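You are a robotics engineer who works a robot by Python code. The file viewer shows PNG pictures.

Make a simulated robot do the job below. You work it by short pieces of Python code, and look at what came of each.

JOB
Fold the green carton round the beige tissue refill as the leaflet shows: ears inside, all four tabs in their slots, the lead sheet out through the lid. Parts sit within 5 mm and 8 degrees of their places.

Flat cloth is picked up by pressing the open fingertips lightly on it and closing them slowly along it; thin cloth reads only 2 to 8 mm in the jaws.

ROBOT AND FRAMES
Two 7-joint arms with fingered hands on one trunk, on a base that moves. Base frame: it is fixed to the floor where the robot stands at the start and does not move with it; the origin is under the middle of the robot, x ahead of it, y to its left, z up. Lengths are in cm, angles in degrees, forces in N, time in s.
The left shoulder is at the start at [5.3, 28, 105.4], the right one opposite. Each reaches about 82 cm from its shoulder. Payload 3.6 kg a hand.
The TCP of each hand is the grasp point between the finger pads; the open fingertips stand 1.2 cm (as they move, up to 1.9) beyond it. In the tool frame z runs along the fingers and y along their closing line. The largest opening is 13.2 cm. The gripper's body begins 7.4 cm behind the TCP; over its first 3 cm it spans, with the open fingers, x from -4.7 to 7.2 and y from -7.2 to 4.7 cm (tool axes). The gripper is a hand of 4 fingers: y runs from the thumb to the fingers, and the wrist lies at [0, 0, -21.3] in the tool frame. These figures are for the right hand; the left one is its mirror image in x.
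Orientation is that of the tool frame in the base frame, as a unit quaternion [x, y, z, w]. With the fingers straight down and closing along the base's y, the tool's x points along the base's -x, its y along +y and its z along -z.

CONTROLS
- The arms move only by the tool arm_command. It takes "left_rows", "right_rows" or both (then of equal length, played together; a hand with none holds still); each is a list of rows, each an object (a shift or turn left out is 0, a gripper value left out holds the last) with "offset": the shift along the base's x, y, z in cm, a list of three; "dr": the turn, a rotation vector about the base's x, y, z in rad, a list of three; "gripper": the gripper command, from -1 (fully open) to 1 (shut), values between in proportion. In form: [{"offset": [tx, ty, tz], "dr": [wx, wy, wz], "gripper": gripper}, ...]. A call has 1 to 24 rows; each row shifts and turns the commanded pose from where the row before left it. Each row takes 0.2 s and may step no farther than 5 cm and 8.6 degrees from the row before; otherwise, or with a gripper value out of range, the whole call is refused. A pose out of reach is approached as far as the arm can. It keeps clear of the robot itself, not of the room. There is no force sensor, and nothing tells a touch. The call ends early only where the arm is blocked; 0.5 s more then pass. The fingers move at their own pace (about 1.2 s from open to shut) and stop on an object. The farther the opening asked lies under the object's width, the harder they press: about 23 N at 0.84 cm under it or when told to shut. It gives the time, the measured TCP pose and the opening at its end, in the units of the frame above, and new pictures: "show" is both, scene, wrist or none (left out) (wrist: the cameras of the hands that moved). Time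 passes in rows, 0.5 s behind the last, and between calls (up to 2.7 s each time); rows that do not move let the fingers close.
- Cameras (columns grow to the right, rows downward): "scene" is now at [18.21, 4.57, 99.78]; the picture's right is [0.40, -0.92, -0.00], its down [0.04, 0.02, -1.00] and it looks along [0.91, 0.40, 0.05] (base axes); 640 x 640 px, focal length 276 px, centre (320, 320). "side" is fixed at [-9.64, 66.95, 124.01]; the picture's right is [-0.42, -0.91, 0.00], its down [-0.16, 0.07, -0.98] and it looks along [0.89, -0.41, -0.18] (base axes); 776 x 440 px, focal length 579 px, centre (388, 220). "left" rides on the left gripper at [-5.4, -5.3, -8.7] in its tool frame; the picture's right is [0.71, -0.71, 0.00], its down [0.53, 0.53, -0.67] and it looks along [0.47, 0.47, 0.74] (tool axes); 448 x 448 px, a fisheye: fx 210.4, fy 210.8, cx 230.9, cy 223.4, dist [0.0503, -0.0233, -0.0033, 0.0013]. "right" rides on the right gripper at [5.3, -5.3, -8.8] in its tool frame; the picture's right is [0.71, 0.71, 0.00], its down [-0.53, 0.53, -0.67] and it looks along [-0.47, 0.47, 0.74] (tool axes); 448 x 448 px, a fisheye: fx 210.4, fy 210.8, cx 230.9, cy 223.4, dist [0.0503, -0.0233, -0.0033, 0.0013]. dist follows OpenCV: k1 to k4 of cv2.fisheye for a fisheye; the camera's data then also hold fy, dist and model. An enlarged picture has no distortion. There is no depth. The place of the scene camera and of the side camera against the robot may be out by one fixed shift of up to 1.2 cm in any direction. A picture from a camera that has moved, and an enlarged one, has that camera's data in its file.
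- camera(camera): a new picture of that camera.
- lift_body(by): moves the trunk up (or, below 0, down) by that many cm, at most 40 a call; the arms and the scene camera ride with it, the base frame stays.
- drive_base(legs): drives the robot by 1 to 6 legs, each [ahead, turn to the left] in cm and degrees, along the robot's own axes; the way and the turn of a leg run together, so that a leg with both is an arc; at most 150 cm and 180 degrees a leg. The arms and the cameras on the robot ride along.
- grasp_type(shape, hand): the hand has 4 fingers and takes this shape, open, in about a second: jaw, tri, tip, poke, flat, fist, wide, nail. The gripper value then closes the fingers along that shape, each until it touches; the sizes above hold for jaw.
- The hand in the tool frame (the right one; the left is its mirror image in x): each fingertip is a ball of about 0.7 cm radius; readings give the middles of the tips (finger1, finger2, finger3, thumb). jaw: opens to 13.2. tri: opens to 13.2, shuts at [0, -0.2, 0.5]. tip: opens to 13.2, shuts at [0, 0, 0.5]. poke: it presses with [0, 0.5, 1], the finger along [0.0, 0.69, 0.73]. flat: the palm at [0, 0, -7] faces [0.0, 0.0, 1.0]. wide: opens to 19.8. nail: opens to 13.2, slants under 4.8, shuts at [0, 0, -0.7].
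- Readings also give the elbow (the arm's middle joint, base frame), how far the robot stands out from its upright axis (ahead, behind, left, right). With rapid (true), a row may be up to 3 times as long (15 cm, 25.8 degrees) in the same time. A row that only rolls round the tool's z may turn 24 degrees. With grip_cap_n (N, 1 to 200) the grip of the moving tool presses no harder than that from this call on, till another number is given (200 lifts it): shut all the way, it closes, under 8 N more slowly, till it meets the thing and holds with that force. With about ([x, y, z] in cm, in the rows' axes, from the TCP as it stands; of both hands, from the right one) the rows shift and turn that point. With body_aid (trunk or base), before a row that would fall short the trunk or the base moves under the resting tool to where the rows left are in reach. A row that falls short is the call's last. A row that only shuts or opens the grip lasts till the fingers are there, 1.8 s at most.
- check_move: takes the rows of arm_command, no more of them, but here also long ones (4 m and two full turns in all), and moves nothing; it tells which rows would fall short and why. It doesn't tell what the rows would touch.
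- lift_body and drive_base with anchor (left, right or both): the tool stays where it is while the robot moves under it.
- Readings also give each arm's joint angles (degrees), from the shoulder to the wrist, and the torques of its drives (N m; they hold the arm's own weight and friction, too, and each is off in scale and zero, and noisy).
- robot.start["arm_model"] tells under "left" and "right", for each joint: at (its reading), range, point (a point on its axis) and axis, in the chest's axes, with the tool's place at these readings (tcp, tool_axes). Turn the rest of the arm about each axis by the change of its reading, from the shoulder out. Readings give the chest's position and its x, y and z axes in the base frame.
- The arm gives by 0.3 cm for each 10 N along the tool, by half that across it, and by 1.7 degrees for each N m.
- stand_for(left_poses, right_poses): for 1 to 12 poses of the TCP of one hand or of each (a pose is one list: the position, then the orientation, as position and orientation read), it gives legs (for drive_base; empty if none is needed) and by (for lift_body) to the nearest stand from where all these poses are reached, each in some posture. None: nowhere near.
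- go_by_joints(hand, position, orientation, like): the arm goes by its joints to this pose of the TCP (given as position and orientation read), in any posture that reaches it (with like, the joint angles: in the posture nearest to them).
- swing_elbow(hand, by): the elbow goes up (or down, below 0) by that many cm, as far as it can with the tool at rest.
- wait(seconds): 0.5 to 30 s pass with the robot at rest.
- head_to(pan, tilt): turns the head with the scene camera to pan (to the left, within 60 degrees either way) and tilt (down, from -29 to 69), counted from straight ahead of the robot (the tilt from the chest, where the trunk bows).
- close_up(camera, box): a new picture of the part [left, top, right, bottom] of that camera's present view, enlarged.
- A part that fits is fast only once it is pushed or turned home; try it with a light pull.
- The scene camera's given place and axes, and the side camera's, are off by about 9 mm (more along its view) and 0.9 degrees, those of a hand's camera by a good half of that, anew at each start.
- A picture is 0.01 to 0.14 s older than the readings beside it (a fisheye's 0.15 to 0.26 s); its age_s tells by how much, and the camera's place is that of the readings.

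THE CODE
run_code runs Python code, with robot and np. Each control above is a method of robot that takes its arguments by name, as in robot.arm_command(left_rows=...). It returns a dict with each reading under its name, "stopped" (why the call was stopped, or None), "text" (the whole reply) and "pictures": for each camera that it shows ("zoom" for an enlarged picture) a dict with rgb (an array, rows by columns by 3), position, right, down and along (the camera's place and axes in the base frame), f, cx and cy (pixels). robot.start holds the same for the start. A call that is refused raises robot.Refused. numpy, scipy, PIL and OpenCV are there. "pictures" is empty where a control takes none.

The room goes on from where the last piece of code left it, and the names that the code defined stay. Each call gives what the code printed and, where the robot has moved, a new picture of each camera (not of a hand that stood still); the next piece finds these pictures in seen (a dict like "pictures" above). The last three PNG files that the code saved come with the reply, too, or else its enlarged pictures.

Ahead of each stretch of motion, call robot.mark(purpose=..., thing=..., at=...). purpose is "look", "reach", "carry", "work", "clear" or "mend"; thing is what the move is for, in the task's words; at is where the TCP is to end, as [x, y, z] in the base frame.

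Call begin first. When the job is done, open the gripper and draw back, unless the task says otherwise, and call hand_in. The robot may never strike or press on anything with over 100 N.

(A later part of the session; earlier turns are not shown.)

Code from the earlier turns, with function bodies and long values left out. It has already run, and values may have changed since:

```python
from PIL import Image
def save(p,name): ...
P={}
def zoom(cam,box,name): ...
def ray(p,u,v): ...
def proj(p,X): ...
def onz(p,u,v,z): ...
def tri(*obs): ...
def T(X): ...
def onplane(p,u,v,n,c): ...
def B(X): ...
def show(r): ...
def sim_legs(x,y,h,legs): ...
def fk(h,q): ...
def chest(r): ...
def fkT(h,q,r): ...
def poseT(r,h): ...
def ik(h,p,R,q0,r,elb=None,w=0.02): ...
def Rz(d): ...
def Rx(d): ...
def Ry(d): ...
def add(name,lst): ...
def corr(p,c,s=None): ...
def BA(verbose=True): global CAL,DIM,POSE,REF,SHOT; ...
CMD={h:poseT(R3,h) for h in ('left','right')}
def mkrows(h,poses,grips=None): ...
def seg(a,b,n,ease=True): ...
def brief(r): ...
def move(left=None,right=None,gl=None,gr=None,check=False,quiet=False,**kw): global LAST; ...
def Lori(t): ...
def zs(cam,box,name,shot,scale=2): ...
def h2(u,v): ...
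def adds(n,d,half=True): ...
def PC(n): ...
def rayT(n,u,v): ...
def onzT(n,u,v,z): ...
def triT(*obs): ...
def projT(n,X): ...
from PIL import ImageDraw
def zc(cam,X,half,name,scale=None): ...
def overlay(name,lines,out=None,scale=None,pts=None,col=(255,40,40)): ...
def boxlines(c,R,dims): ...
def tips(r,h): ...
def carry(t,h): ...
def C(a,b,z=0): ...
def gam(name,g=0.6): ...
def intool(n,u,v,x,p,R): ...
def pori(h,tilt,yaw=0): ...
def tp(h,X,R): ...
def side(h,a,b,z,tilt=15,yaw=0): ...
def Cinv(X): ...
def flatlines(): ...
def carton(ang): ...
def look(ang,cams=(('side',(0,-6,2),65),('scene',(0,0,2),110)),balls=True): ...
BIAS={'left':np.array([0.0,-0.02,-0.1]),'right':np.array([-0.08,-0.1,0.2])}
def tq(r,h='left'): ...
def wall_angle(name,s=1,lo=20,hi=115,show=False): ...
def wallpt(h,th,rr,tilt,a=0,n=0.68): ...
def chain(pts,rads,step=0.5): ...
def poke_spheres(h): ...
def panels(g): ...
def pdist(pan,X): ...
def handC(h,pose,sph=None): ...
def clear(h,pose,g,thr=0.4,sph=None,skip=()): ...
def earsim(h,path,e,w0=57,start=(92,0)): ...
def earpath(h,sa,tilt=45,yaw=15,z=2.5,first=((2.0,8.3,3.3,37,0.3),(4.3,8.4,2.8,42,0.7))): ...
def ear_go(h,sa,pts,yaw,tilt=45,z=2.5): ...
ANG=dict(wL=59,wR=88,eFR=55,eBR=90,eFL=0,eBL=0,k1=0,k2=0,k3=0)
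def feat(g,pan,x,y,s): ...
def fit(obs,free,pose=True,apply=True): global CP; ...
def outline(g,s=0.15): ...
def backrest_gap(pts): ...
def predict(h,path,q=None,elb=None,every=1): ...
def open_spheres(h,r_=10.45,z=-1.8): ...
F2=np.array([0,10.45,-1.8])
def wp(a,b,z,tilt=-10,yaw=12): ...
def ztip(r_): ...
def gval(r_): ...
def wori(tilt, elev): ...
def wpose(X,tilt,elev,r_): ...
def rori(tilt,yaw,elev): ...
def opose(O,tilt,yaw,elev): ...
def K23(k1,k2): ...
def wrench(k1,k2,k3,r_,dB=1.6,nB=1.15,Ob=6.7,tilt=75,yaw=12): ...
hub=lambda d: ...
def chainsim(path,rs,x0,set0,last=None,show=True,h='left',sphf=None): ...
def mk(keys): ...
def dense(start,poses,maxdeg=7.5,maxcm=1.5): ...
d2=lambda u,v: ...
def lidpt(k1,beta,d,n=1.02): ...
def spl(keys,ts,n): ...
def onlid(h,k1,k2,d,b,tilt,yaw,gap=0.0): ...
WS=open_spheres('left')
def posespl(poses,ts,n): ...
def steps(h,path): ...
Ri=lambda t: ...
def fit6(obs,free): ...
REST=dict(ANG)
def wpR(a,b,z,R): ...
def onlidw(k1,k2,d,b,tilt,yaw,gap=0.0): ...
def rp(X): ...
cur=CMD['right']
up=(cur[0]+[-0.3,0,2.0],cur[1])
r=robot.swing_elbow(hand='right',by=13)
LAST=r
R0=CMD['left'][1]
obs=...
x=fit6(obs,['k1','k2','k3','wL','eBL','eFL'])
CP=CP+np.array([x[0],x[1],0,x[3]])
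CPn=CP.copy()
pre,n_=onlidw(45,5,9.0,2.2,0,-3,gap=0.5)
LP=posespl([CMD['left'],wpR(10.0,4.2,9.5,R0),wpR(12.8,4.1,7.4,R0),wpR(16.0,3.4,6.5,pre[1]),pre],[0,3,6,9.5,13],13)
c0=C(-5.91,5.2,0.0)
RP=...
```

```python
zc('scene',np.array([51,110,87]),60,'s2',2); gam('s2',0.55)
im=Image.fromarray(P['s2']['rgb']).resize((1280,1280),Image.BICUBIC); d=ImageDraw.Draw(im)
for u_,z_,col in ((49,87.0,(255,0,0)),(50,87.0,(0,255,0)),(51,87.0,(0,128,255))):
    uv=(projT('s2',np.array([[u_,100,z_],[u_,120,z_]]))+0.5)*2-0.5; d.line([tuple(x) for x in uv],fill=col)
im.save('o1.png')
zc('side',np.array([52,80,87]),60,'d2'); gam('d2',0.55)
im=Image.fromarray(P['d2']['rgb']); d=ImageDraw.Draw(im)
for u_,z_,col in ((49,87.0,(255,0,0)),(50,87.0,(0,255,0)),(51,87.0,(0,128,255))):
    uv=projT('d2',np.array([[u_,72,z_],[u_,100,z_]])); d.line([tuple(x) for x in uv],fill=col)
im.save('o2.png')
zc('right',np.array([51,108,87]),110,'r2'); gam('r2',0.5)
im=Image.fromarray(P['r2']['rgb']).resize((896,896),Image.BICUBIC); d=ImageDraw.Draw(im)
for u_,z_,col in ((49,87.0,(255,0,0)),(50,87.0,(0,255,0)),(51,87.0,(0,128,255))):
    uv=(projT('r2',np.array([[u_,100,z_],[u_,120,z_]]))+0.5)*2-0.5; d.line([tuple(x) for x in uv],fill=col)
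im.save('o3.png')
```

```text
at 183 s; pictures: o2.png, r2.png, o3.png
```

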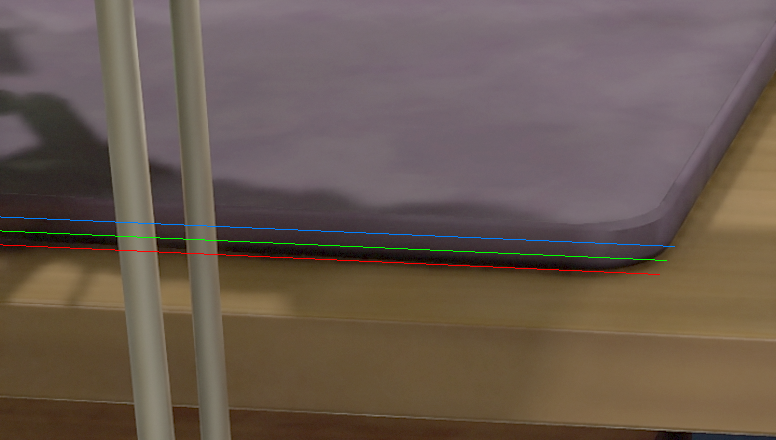

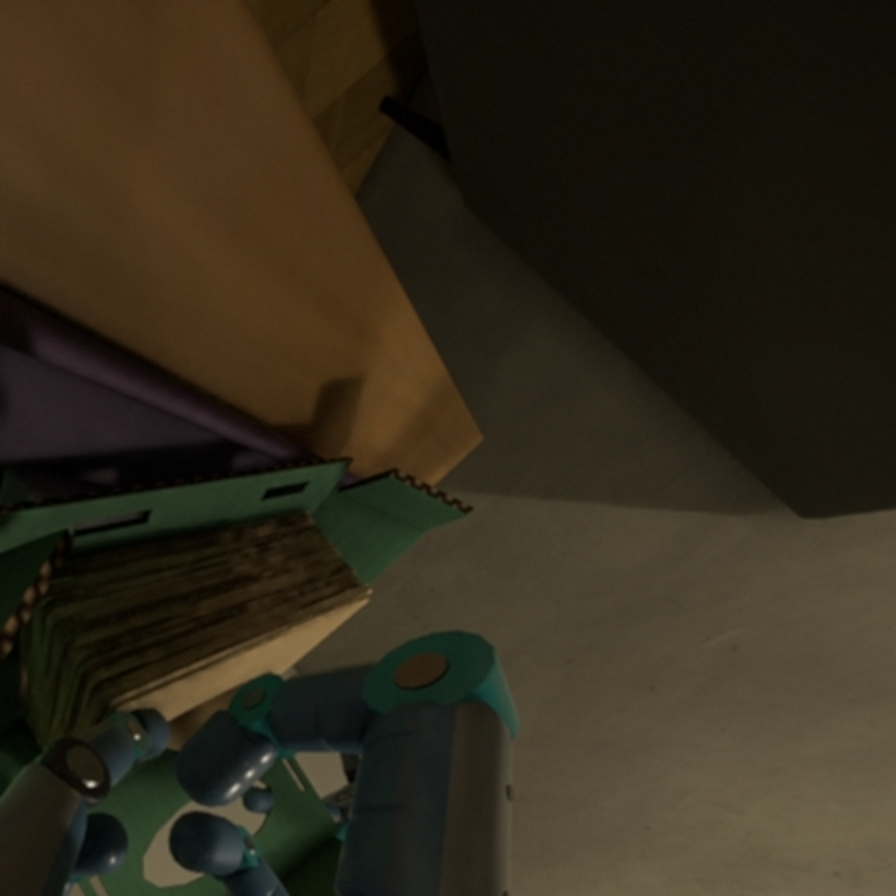

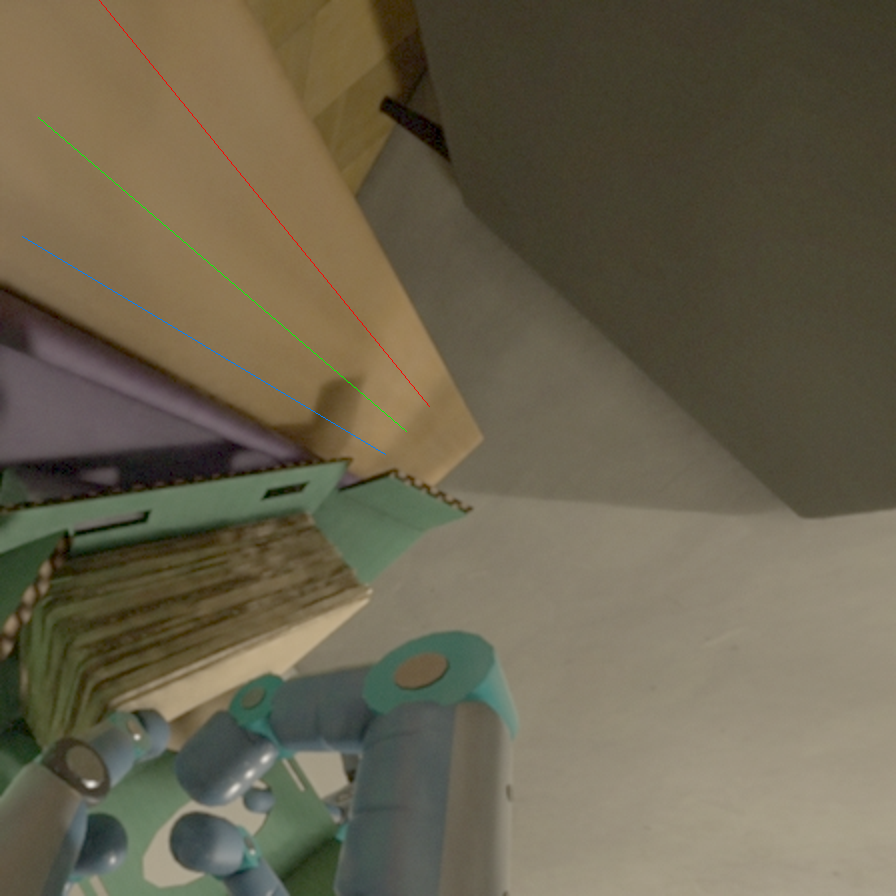

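```python
R1=pori('left',4,-8)
LP=posespl([CMD['left'],wpR(10.0,4.3,9.5,R0),wpR(12.7,5.4,7.5,R0),wpR(13.7,8.4,6.8,R1),wpR(12.3,10.1,7.6,R1)],[0,3,6,9,12],12)
for i in range(5,12): print(i,clear('left',LP[i],REST,1.2,WS))
print(steps('left',LP))
robot.mark(purpose='mend',thing='carton on its block',at=[float(x) for x in B(LP[-1][0])])
r=move(left=LP)
print([np.round(Cinv(t),2) for t in tips(r,'left')])
zc('scene',C(5,2,6),110,'s1',2); zc('side',C(6,-4,6),70,'d1'); gam('d1'); Image.fromarray(P['d1']['rgb']).save('d1.png')
```

```text
5 {'f2-lid': -0.85}
6 {'f2-lid': -0.73}
7 {'f2-lid': 0.0}
8 {'f2-lid': 0.32}
9 {'f2-lid': 0.28}
10 {'f2-lid': 0.44}
11 {'f2-lid': 0.79}
[1.4 4.4]
t 185.9 stopped None chest z 134.8
left [ 67.61 131.31  92.99] err [ 0.01 -0.08  0.08] [ 0.1   0.1  -0.19] w 19.65 elbow [ 47.72 137.61 135.1 ] j [78.8, 53.0, -121.4, 72.1, -61.7, 40.6, 113.5]
right [ 57.62 101.98  93.92] err [-0.03 -0.02  0.73] [ 0.29 -0.08  0.33] w 0.0 elbow [ 52.02  62.6  123.43] j [66.3, 19.1, -102.7, 92.3, 9.1, -28.3, 72.6]
[array([ 3.49, 21.95,  7.02]), array([12.35, 10.34,  7.39]), array([23.98, 18.92,  6.89]), array([15.27, 30.62,  6.32])]
at 186 s; pictures: scene, left, side, s1.png, d1.png
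```

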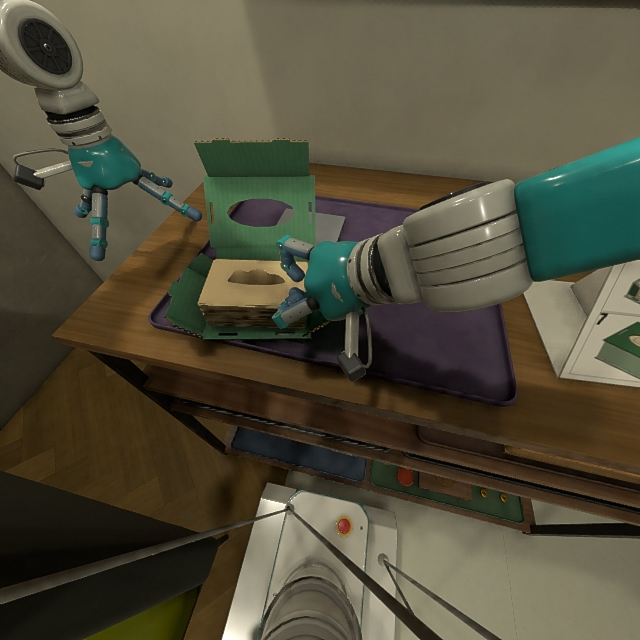

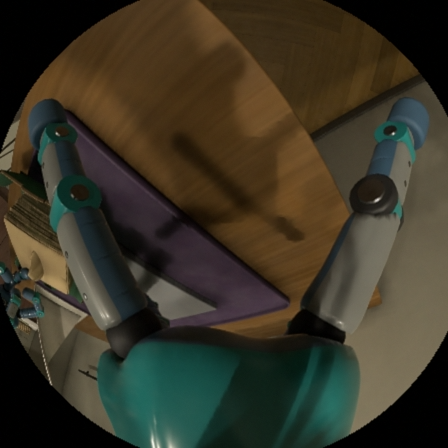

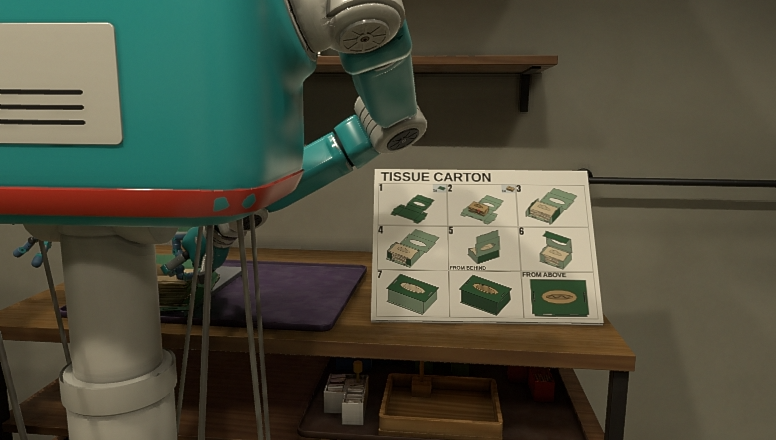

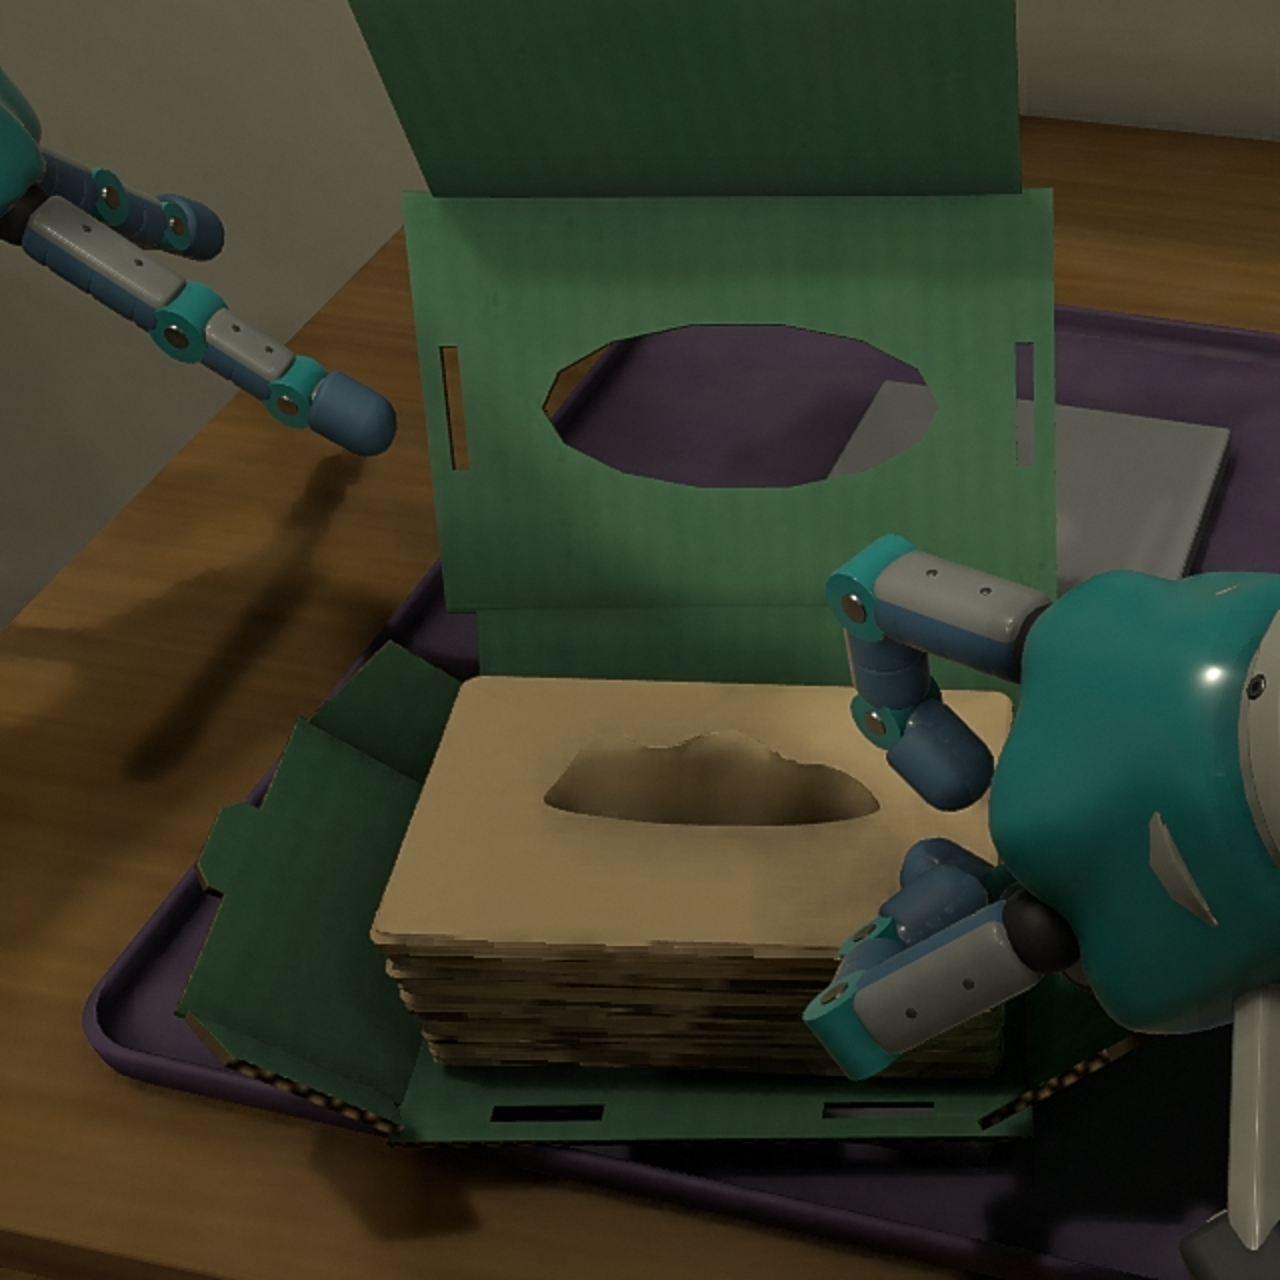

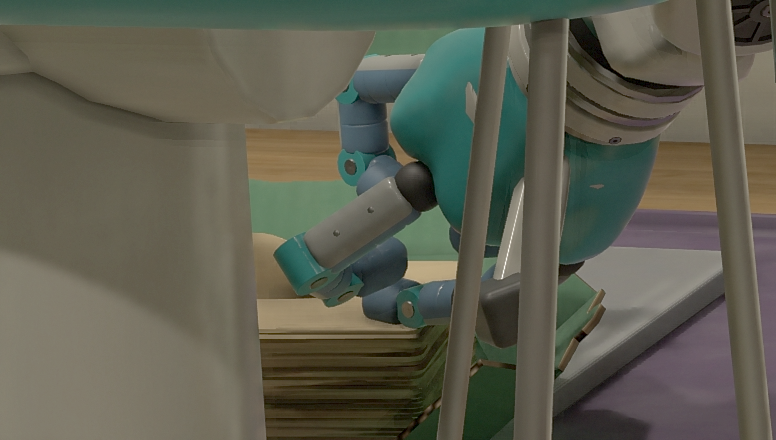

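```python
ANG.update(k1=50,k2=6,eBL=52,eBR=52)
obs=[('s1','lid',10.47,8.42,0.15,402,191),('s1','lid',10.47,-8.42,0.15,1053,188),('s1','lid',-0.05,8.42,0.15,446,611),
 ('s1','lid',6.76,7.84,0.15,439,346),('s1','lid',3.75,7.41,0.15,469,470),('s1','lid',6.76,-7.84,0.15,1034,342),('s1','lid',3.75,-7.41,0.15,1016,466),
 ('s1','base',-5.91,-7.72,0,1032,1136),('s1','base',-4.95,-2.67,0,824,1103),('s1','base',-5.4,-5.36,0,933,1117),('s1','base',-4.95,5.36,0,494,1106),('s1','base',-5.4,2.67,0,602,1120),
 ('s1','wL',4.86,5.38,0.15,301,718),('s1','eBL',3.0,4.5,0,389,641),('s1','wL',-4.86,5.38,0.15,181,1012),('s1','eFL',3.0,0.58,0,401,1130),('s1','eFL',3.0,4.5,0,230,1063),('s1','eFR',3.0,0.58,0,981,1124)]
x=fit6(obs,['k1','k2','wL','eBL','eFL'])
fit(obs,['k1','k2','wL','eBL','eFL'])
for uv in ((371,935),(466,677),(1012,692),(545,799),(879,806)): print(Cinv(onzT('s1',*h2(*uv),CP[2]+4.77)).round(2))
print([np.round(Cinv(t),2) for t in tips(LAST,'left')],np.round(Cinv(tips(LAST,'right')[3]),2),K23(ANG['k1'],ANG['k2']))
```

```text
shift [ 0.04  0.08 -0.09] yaw,pitch,roll [ 0.02 -0.6   0.05] {'k1': np.float64(47.2), 'k2': np.float64(5.0), 'wL': np.float64(44.3), 'eBL': np.float64(48.5), 'eFL': np.float64(46.5)} res [0.6 0.3 0.8 0.4 1.7 1.  1.6 1.5 0.4 0.7 0.6 0.2 0.7 0.3 0.1 0.9 1.  1.4]
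pose [ 58.9  108.41  87.8   13.52] {'k1': 48.2, 'k2': 4.2, 'wL': 44.8, 'eBL': 43.8, 'eFL': 46.2} res [1.1 0.5 1.5 0.7 1.3 0.9 1.8 0.9 0.3 0.6 0.2 0.4 1.  0.2 1.2 0.6 1.9 2.2]
[-3.53  7.04  4.77]
[5.22 6.86 4.77]
[ 4.5  -7.26  4.77]
[0.75 3.95 4.77]
[ 0.43 -4.13  4.77]
[array([ 3.56, 21.92,  7.02]), array([12.4 , 10.3 ,  7.39]), array([24.04, 18.87,  6.89]), array([15.35, 30.57,  6.32])] [-2.51 -5.7   5.8 ] (array([8.87, 3.98]), array([15.21, 12.22]))
at 186 s; pictures: none, as the robot has not moved
```

```python
piv=C(-2.55,-5.75,0); Rw=CMD['left'][1]
def about(X,deg): return piv+Rz(deg)@(X-piv)
X0=C(12.0,9.4,7.7)
def wpW(X,R): return (X-R@F2-BIAS['left'],R)
LP=seg(CMD['left'],wpW(C(12.0,9.8,7.7),Rw),2)+[wpW(X0,Rw)]+[wpW(about(X0,-d_),Rz(-0.3*d_)@Rw) for d_ in (1,2.6,4.5,6.5,8.5,10.5,12.3,13.8,14.6)]
print(steps('left',LP),about(CP[:3],-14))
robot.mark(purpose='mend',thing='carton on its block',at=[float(x) for x in B(LP[-1][0])])
r=move(left=LP)
zc('scene',C(5,0,6),110,'s1',2)
```

```text
[0.8 0.6] [ 60.36 107.96  87.8 ]
t 188.8 stopped None chest z 134.8
left [ 72.29 127.33  93.08] err [-0.14 -0.11  0.07] [0.08 0.06 0.07] w 19.65 elbow [ 50.09 133.57 132.11] j [77.0, 43.1, -116.4, 57.4, -58.1, 47.9, 106.5]
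right [ 57.77 101.91  93.88] err [ 0.12 -0.09  0.69] [ 0.29 -0.18  0.29] w 0.0 elbow [ 51.95  62.37 123.06] j [66.4, 19.3, -102.8, 92.4, 9.2, -28.4, 72.6]
at 189 s; pictures: scene, left, side, s1.png
```

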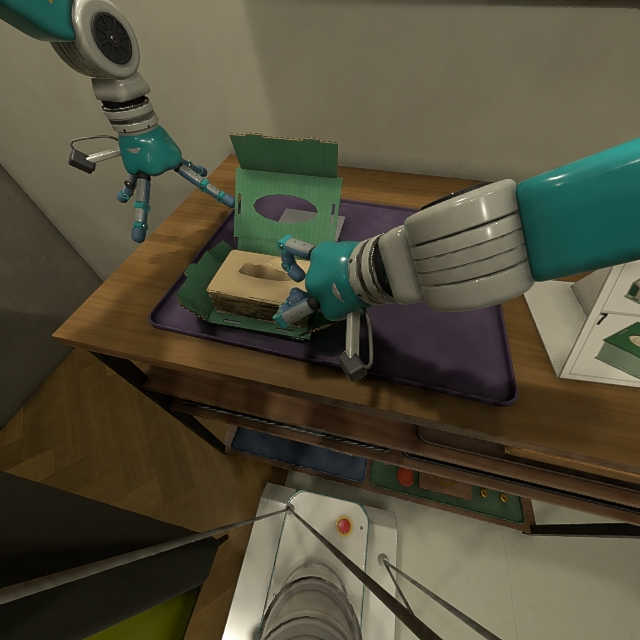

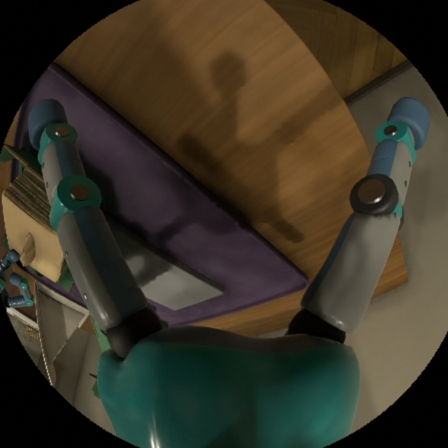

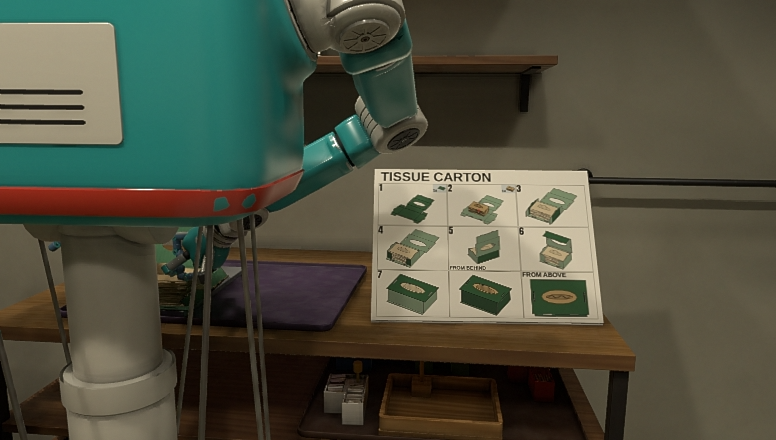

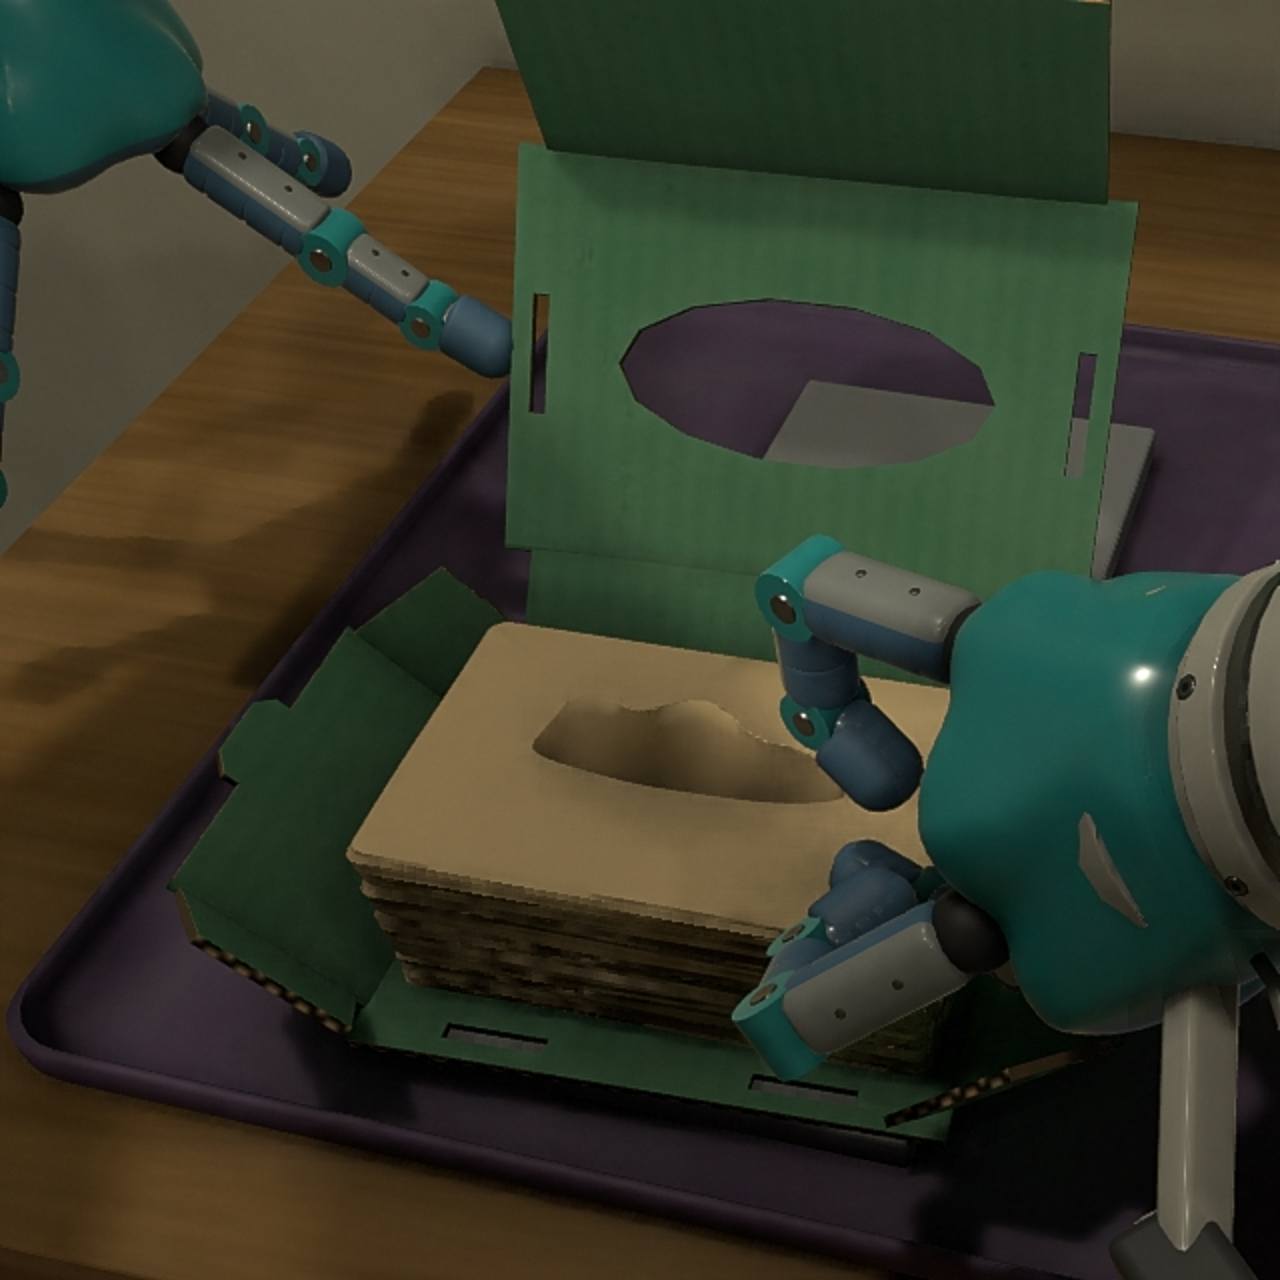

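```python
CP=np.array([60.4,107.9,87.8,1.0])
obs=[('s1','lid',10.47,8.42,0.15,520,143),('s1','lid',10.47,-8.42,0.15,1138,202),('s1','lid',-0.05,8.42,0.15,505,546),
 ('s1','lid',6.76,7.84,0.15,532,293),('s1','lid',3.75,7.41,0.15,546,414),('s1','lid',6.76,-7.84,0.15,1098,355),('s1','lid',3.75,-7.41,0.15,1064,476),
 ('s1','base',-5.91,-7.72,0,947,1141),('s1','base',-4.95,-2.67,0,753,1074),('s1','base',-5.4,-5.36,0,857,1101),('s1','base',-4.95,5.36,0,449,1024),('s1','base',-5.4,2.67,0,542,1052),
 ('s1','wL',4.86,5.38,0.15,348,628),('s1','eBL',3.0,4.5,0,443,568),('s1','wL',-4.86,5.38,0.15,171,884),('s1','eFL',3.0,0.58,0,349,1030),('s1','eFL',3.0,4.5,0,194,939),('s1','eFR',3.0,0.58,0,888,1122)]
x=fit6(obs,['k1','k2','wL','eBL','eFL'])
fit(obs,['k1','k2','wL','eBL','eFL'])
for uv in ((346,851),(494,622),(532,745)): print(Cinv(onzT('s1',*h2(*uv),CP[2]+4.77)).round(2))
for uv in ((407,982),(930,1073)): print(Cinv(onzT('s1',*h2(*uv),CP[2])).round(2))
print([np.round(Cinv(t),2) for t in tips(LAST,'left')],np.round(Cinv(tips(LAST,'right')[3]),2),K23(ANG['k1'],ANG['k2']))
print('block',onzT('s1',*h2(810,379),87.52),onzT('s1',*h2(1154,428),87.52),onzT('s1',*h2(907,1150),87.52))
zc('right',C(-4,-2,1),130,'r1'); gam('r1',0.55)
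box=[[C(a,b,z) for a,b in ((-4.35,6.95),(-4.35,-6.95),(4.35,-6.95),(4.35,6.95),(-4.35,6.95))] for z in (0,4.77)]
overlay('r1',outline(ANG)+box,out='o2',scale=2); overlay('s1',outline(ANG)+box,out='o1',scale=2)
```

```text
shift [ 0.06 -0.29  0.03] yaw,pitch,roll [ 0.58 -0.08  0.1 ] {'k1': np.float64(46.1), 'k2': np.float64(6.5), 'wL': np.float64(44.6), 'eBL': np.float64(50.4), 'eFL': np.float64(46.5)} res [0.6 0.7 1.2 1.1 1.4 0.6 1.6 1.5 0.3 3.  0.7 0.9 1.1 1.  0.4 0.5 0.4 1.8]
pose [ 60.47 107.61  87.8    1.49] {'k1': 47.0, 'k2': 5.6, 'wL': 44.4, 'eBL': 48.1, 'eFL': 46.3} res [0.6 0.6 1.3 1.1 1.4 0.6 1.5 1.7 0.3 3.  0.8 0.9 1.5 0.7 0.5 0.4 0.5 1.7]
[-3.83  7.01  4.77]
[4.74 6.86 4.77]
[0.45 4.08 4.77]
[-3.93  6.96  0.  ]
[-4.06 -6.94  0.  ]
[array([ 1.92, 19.68,  7.1 ]), array([12.29,  9.05,  7.9 ]), array([22.73, 19.58,  6.96]), array([12.41, 29.87,  6.41])] [-2.67 -5.33  5.76] (array([8.95, 3.9 ]), array([15.27, 12.16]))
block [ 86.15 112.89  87.52] [ 85.85 100.02  87.52] [ 54.45 100.58  87.52]
at 189 s; pictures: r1.png, o2.png, o1.png
```

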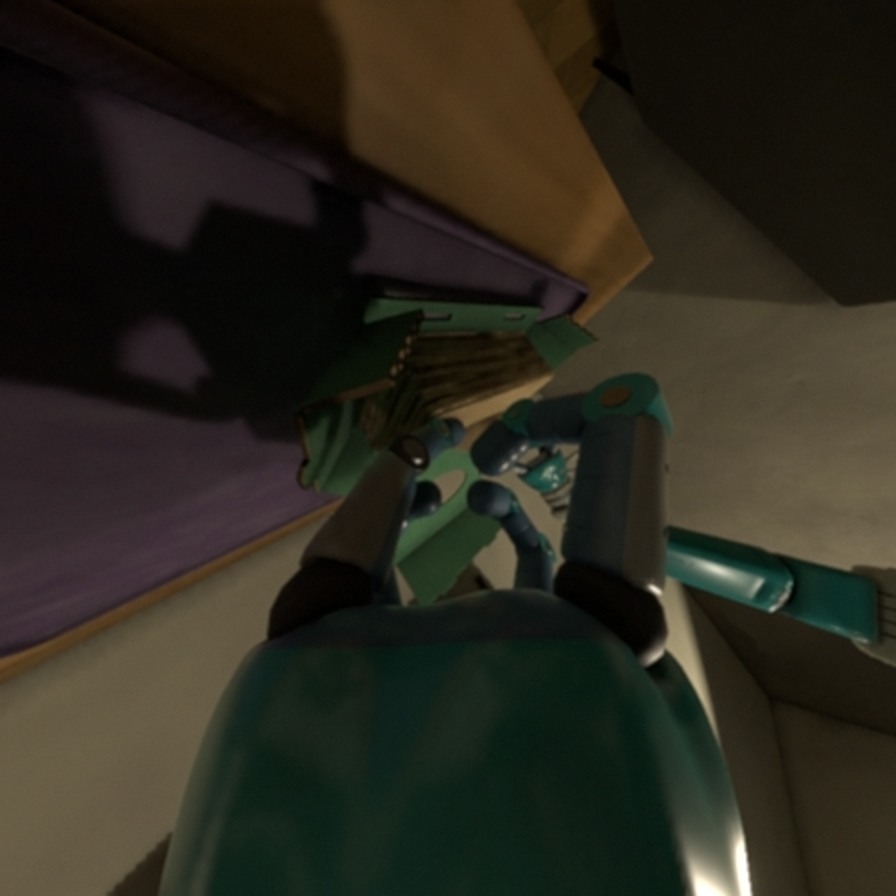

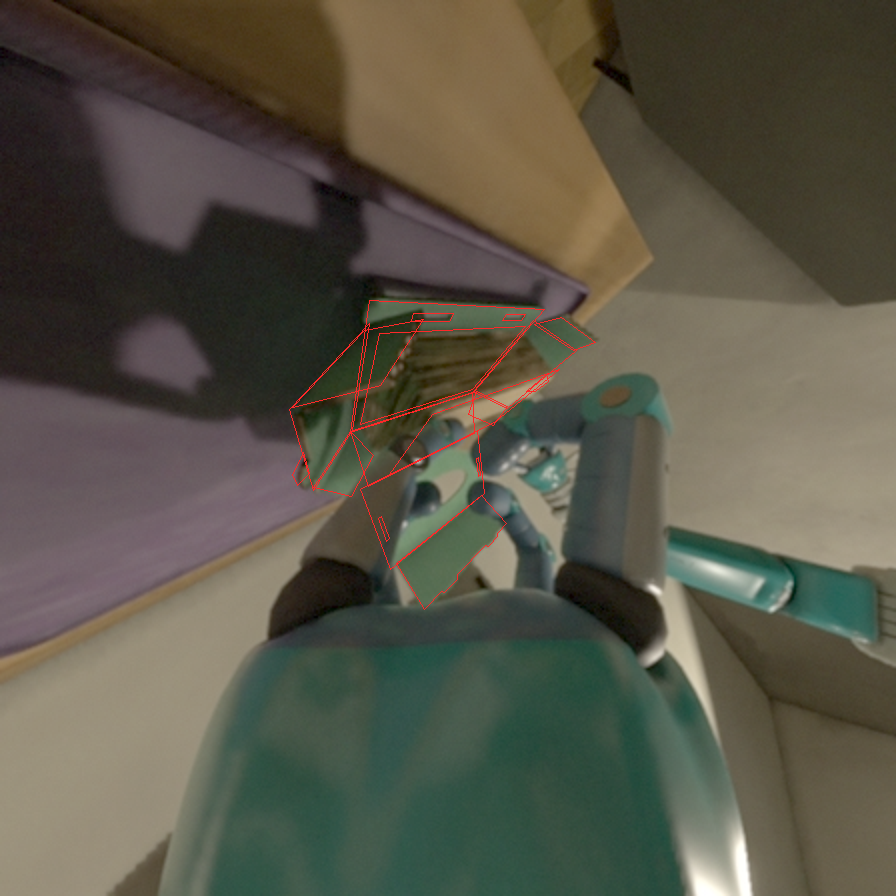

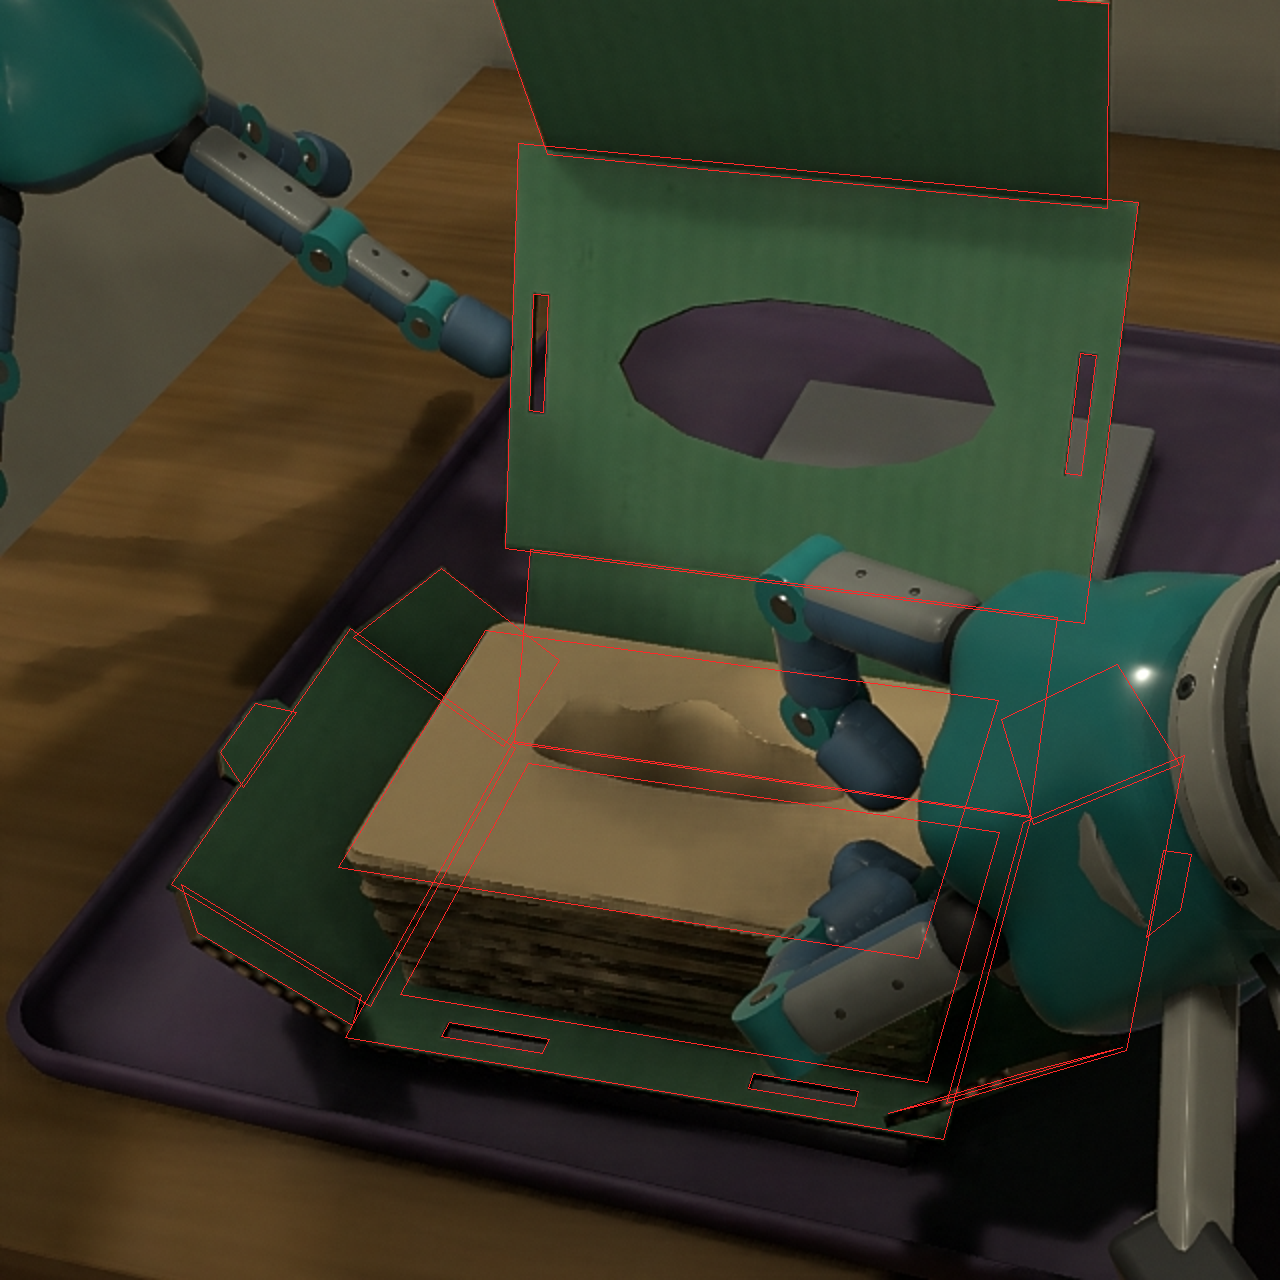

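```python
ANG.update(wR=42); REST=dict(ANG)
def zcontact(a,b,tilt,yaw):
    X,rad,N=handC('right',side('right',a,b,6,tilt,yaw)); return 6-((X[:,2]-rad)[N=='thumb'].min()-4.77)
for tilt,yaw in ((50,-45),(56,-50)):
    zc_=zcontact(-2.7,-0.8,tilt,yaw); print(tilt,yaw,zc_)
    for kk in ((76,34),(72,44),(72,50),(85,34),(65,58)):
        g=dict(ANG); g.update(k1=kk[0],k2=kk[1]); print(kk,clear('right',side('right',-2.7,-0.8,zc_,tilt,yaw),g,1.5,skip=('wR','eFR','tabR','eBR')))
pre,n_=onlidw(47,5.6,9.0,1.6,0,3,gap=0.35); print(Cinv(pre[0]+pre[1]@F2),clear('left',pre,REST,1.5,WS))
Rw=CMD['left'][1]
LP=posespl([CMD['left'],wpR(12.6,9.9,7.6,Rw),wpR(15.2,9.3,6.8,Rw),wpR(16.8,5.0,7.8,pre[1]),pre],[0,2,5,10,14],14)
for i in range(14): print(i,clear('left',LP[i],REST,0.8,WS))
predict('left',LP,every=4)
print(robot.check_move(left_rows=mkrows('left',LP),right_rows=mkrows('right',[side('right',-2.7,-0.8,5.2,50,-45)]*14))['text'][:200])
```

```text
50 -45 5.833512133213796
(76, 34) {'thumb-refill': -0.03}
(72, 44) {'top-flap': 1.35, 'thumb-refill': -0.03}
(72, 50) {'palm-flap': 0.82, 'top-flap': 0.05, 'thumb-refill': -0.03}
(85, 34) {'palm-flap': 0.42, 'top-flap': 0.68, 'thumb-refill': -0.03}
(65, 58) {'palm-flap': 1.2, 'top-flap': -0.27, 'thumb-refill': -0.03}
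56 -50 5.964178527427738
(76, 34) {'thumb-refill': -0.03}
(72, 44) {'top-flap': 1.36, 'thumb-refill': -0.03}
(72, 50) {'top-flap': 0.2, 'thumb-refill': -0.03}
(85, 34) {'top-flap': 0.83, 'thumb-refill': -0.03}
(65, 58) {'top-flap': -0.18, 'thumb-refill': -0.03}
[16.71  1.65  9.35] {'f2-lid': 0.34, 'f2-flap': 0.36, 'palm-flap': 0.79}
0 {'f2-lid': 0.38}
1 {'f2-lid': 0.63}
2 {}
3 {}
4 {}
5 {}
6 {}
7 {}
8 {}
9 {'f2-lid': 0.68}
10 {'f2-lid': 0.38, 'f2-flap': 0.56}
11 {'f2-lid': 0.37, 'f2-flap': 0.38}
12 {'f2-lid': 0.36, 'f2-flap': 0.37}
13 {'f2-lid': 0.34, 'f2-flap': 0.36, 'palm-flap': 0.79}
0 [  76.   43. -116.   56.  -58.   48.  105.] elbow [ 49.95 133.68 131.9 ] err 0.0 gap 18.9
4 [  72.   35. -112.   39.  -54.   54.   97.] elbow [ 50.68 130.41 128.61] err 0.0 gap 17.9
8 [  76.   31. -115.   40.  -56.   55.  107.] elbow [ 51.75 127.91 129.69] err 0.0 gap 18.4
12 [  80.   30. -117.   45.  -57.   55.  114.] elbow [ 52.37 126.79 131.41] err 0.0 gap 19.0
13 [  81.   30. -117.   46.  -58.   55.  115.] elbow [ 52.5  126.5  131.81] err 0.0 gap 19.1
every row is in reach
left fingertips at the last pose, as now bent (base frame): [[116.6, 70.3, 97.2], [121.5, 56.3, 97.3], [135.4, 61.3, 97.1], [130.5, 75.1, 97.2]]
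right fingertips at the last pose
at 189 s; pictures: scene, side
```

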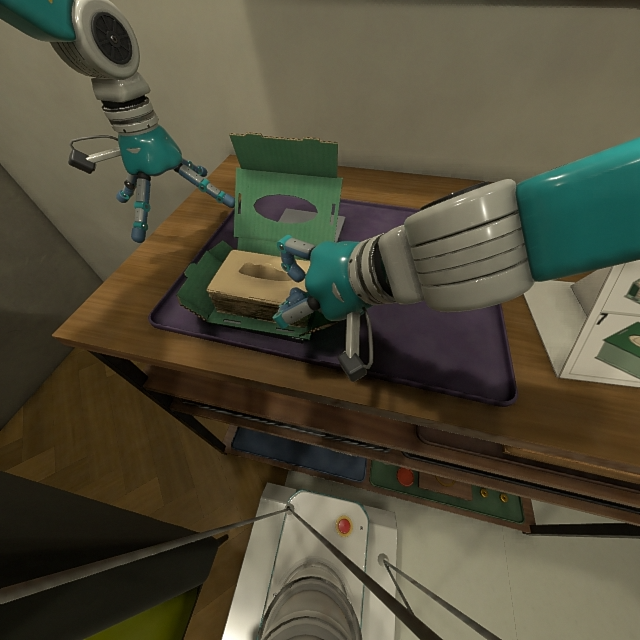

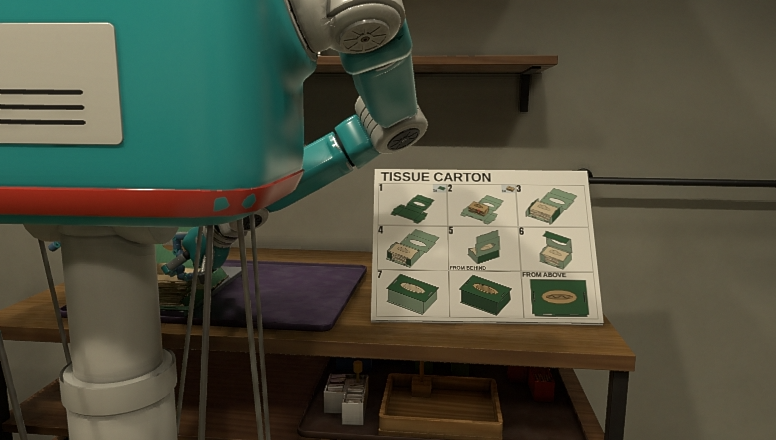

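```python
cur=CMD['right']; S_=lambda a,b,z:side('right',a,b,z,52,-45)
RP=posespl([cur,(cur[0]+[0,0,1.5],cur[1]),side('right',-2.4,2.0,7.1,50,-36),S_(-2.1,-0.6,6.5),S_(-2.1,-0.6,5.6),S_(-2.1,-0.6,5.6),S_(-2.7,-0.6,5.6),S_(-2.7,-0.6,5.6),S_(-2.7,-0.6,5.1)],[0,2,5,8,11,12,15,16,19],19)
print(steps('right',RP),[clear('right',p_,REST,0.5) for p_ in RP[:9]])
robot.mark(purpose='reach',thing='lid of the carton',at=[float(x) for x in B(LP[-1][0])])
r=move(left=LP,right=RP)
zc('scene',C(5,0,6),110,'s1',2)
overlay('s1',outline(ANG)+box,out='o1',scale=2)
```

```text
[1.4 4.6] [{'thumb-refill': 0.47}, {}, {}, {}, {}, {}, {}, {}, {'thumb-refill': 0.25}]
t 193.1 stopped None chest z 134.81
left [ 76.29 119.89  95.44] err [-0.03 -0.22  0.09] [ 0.04  0.25 -0.03] w 19.61 elbow [ 52.34 126.45 131.79] j [80.8, 29.9, -116.6, 45.6, -58.0, 55.7, 115.4]
right [ 57.62 107.9   93.67] err [ 0.23 -0.03  0.74] [-0.   -0.32  0.25] w 0.0 elbow [ 48.08  68.57 117.21] j [56.8, 4.9, -94.9, 84.1, -0.2, -50.7, 81.6]
at 193 s; pictures: scene, right, left, side, s1.png, o1.png
```

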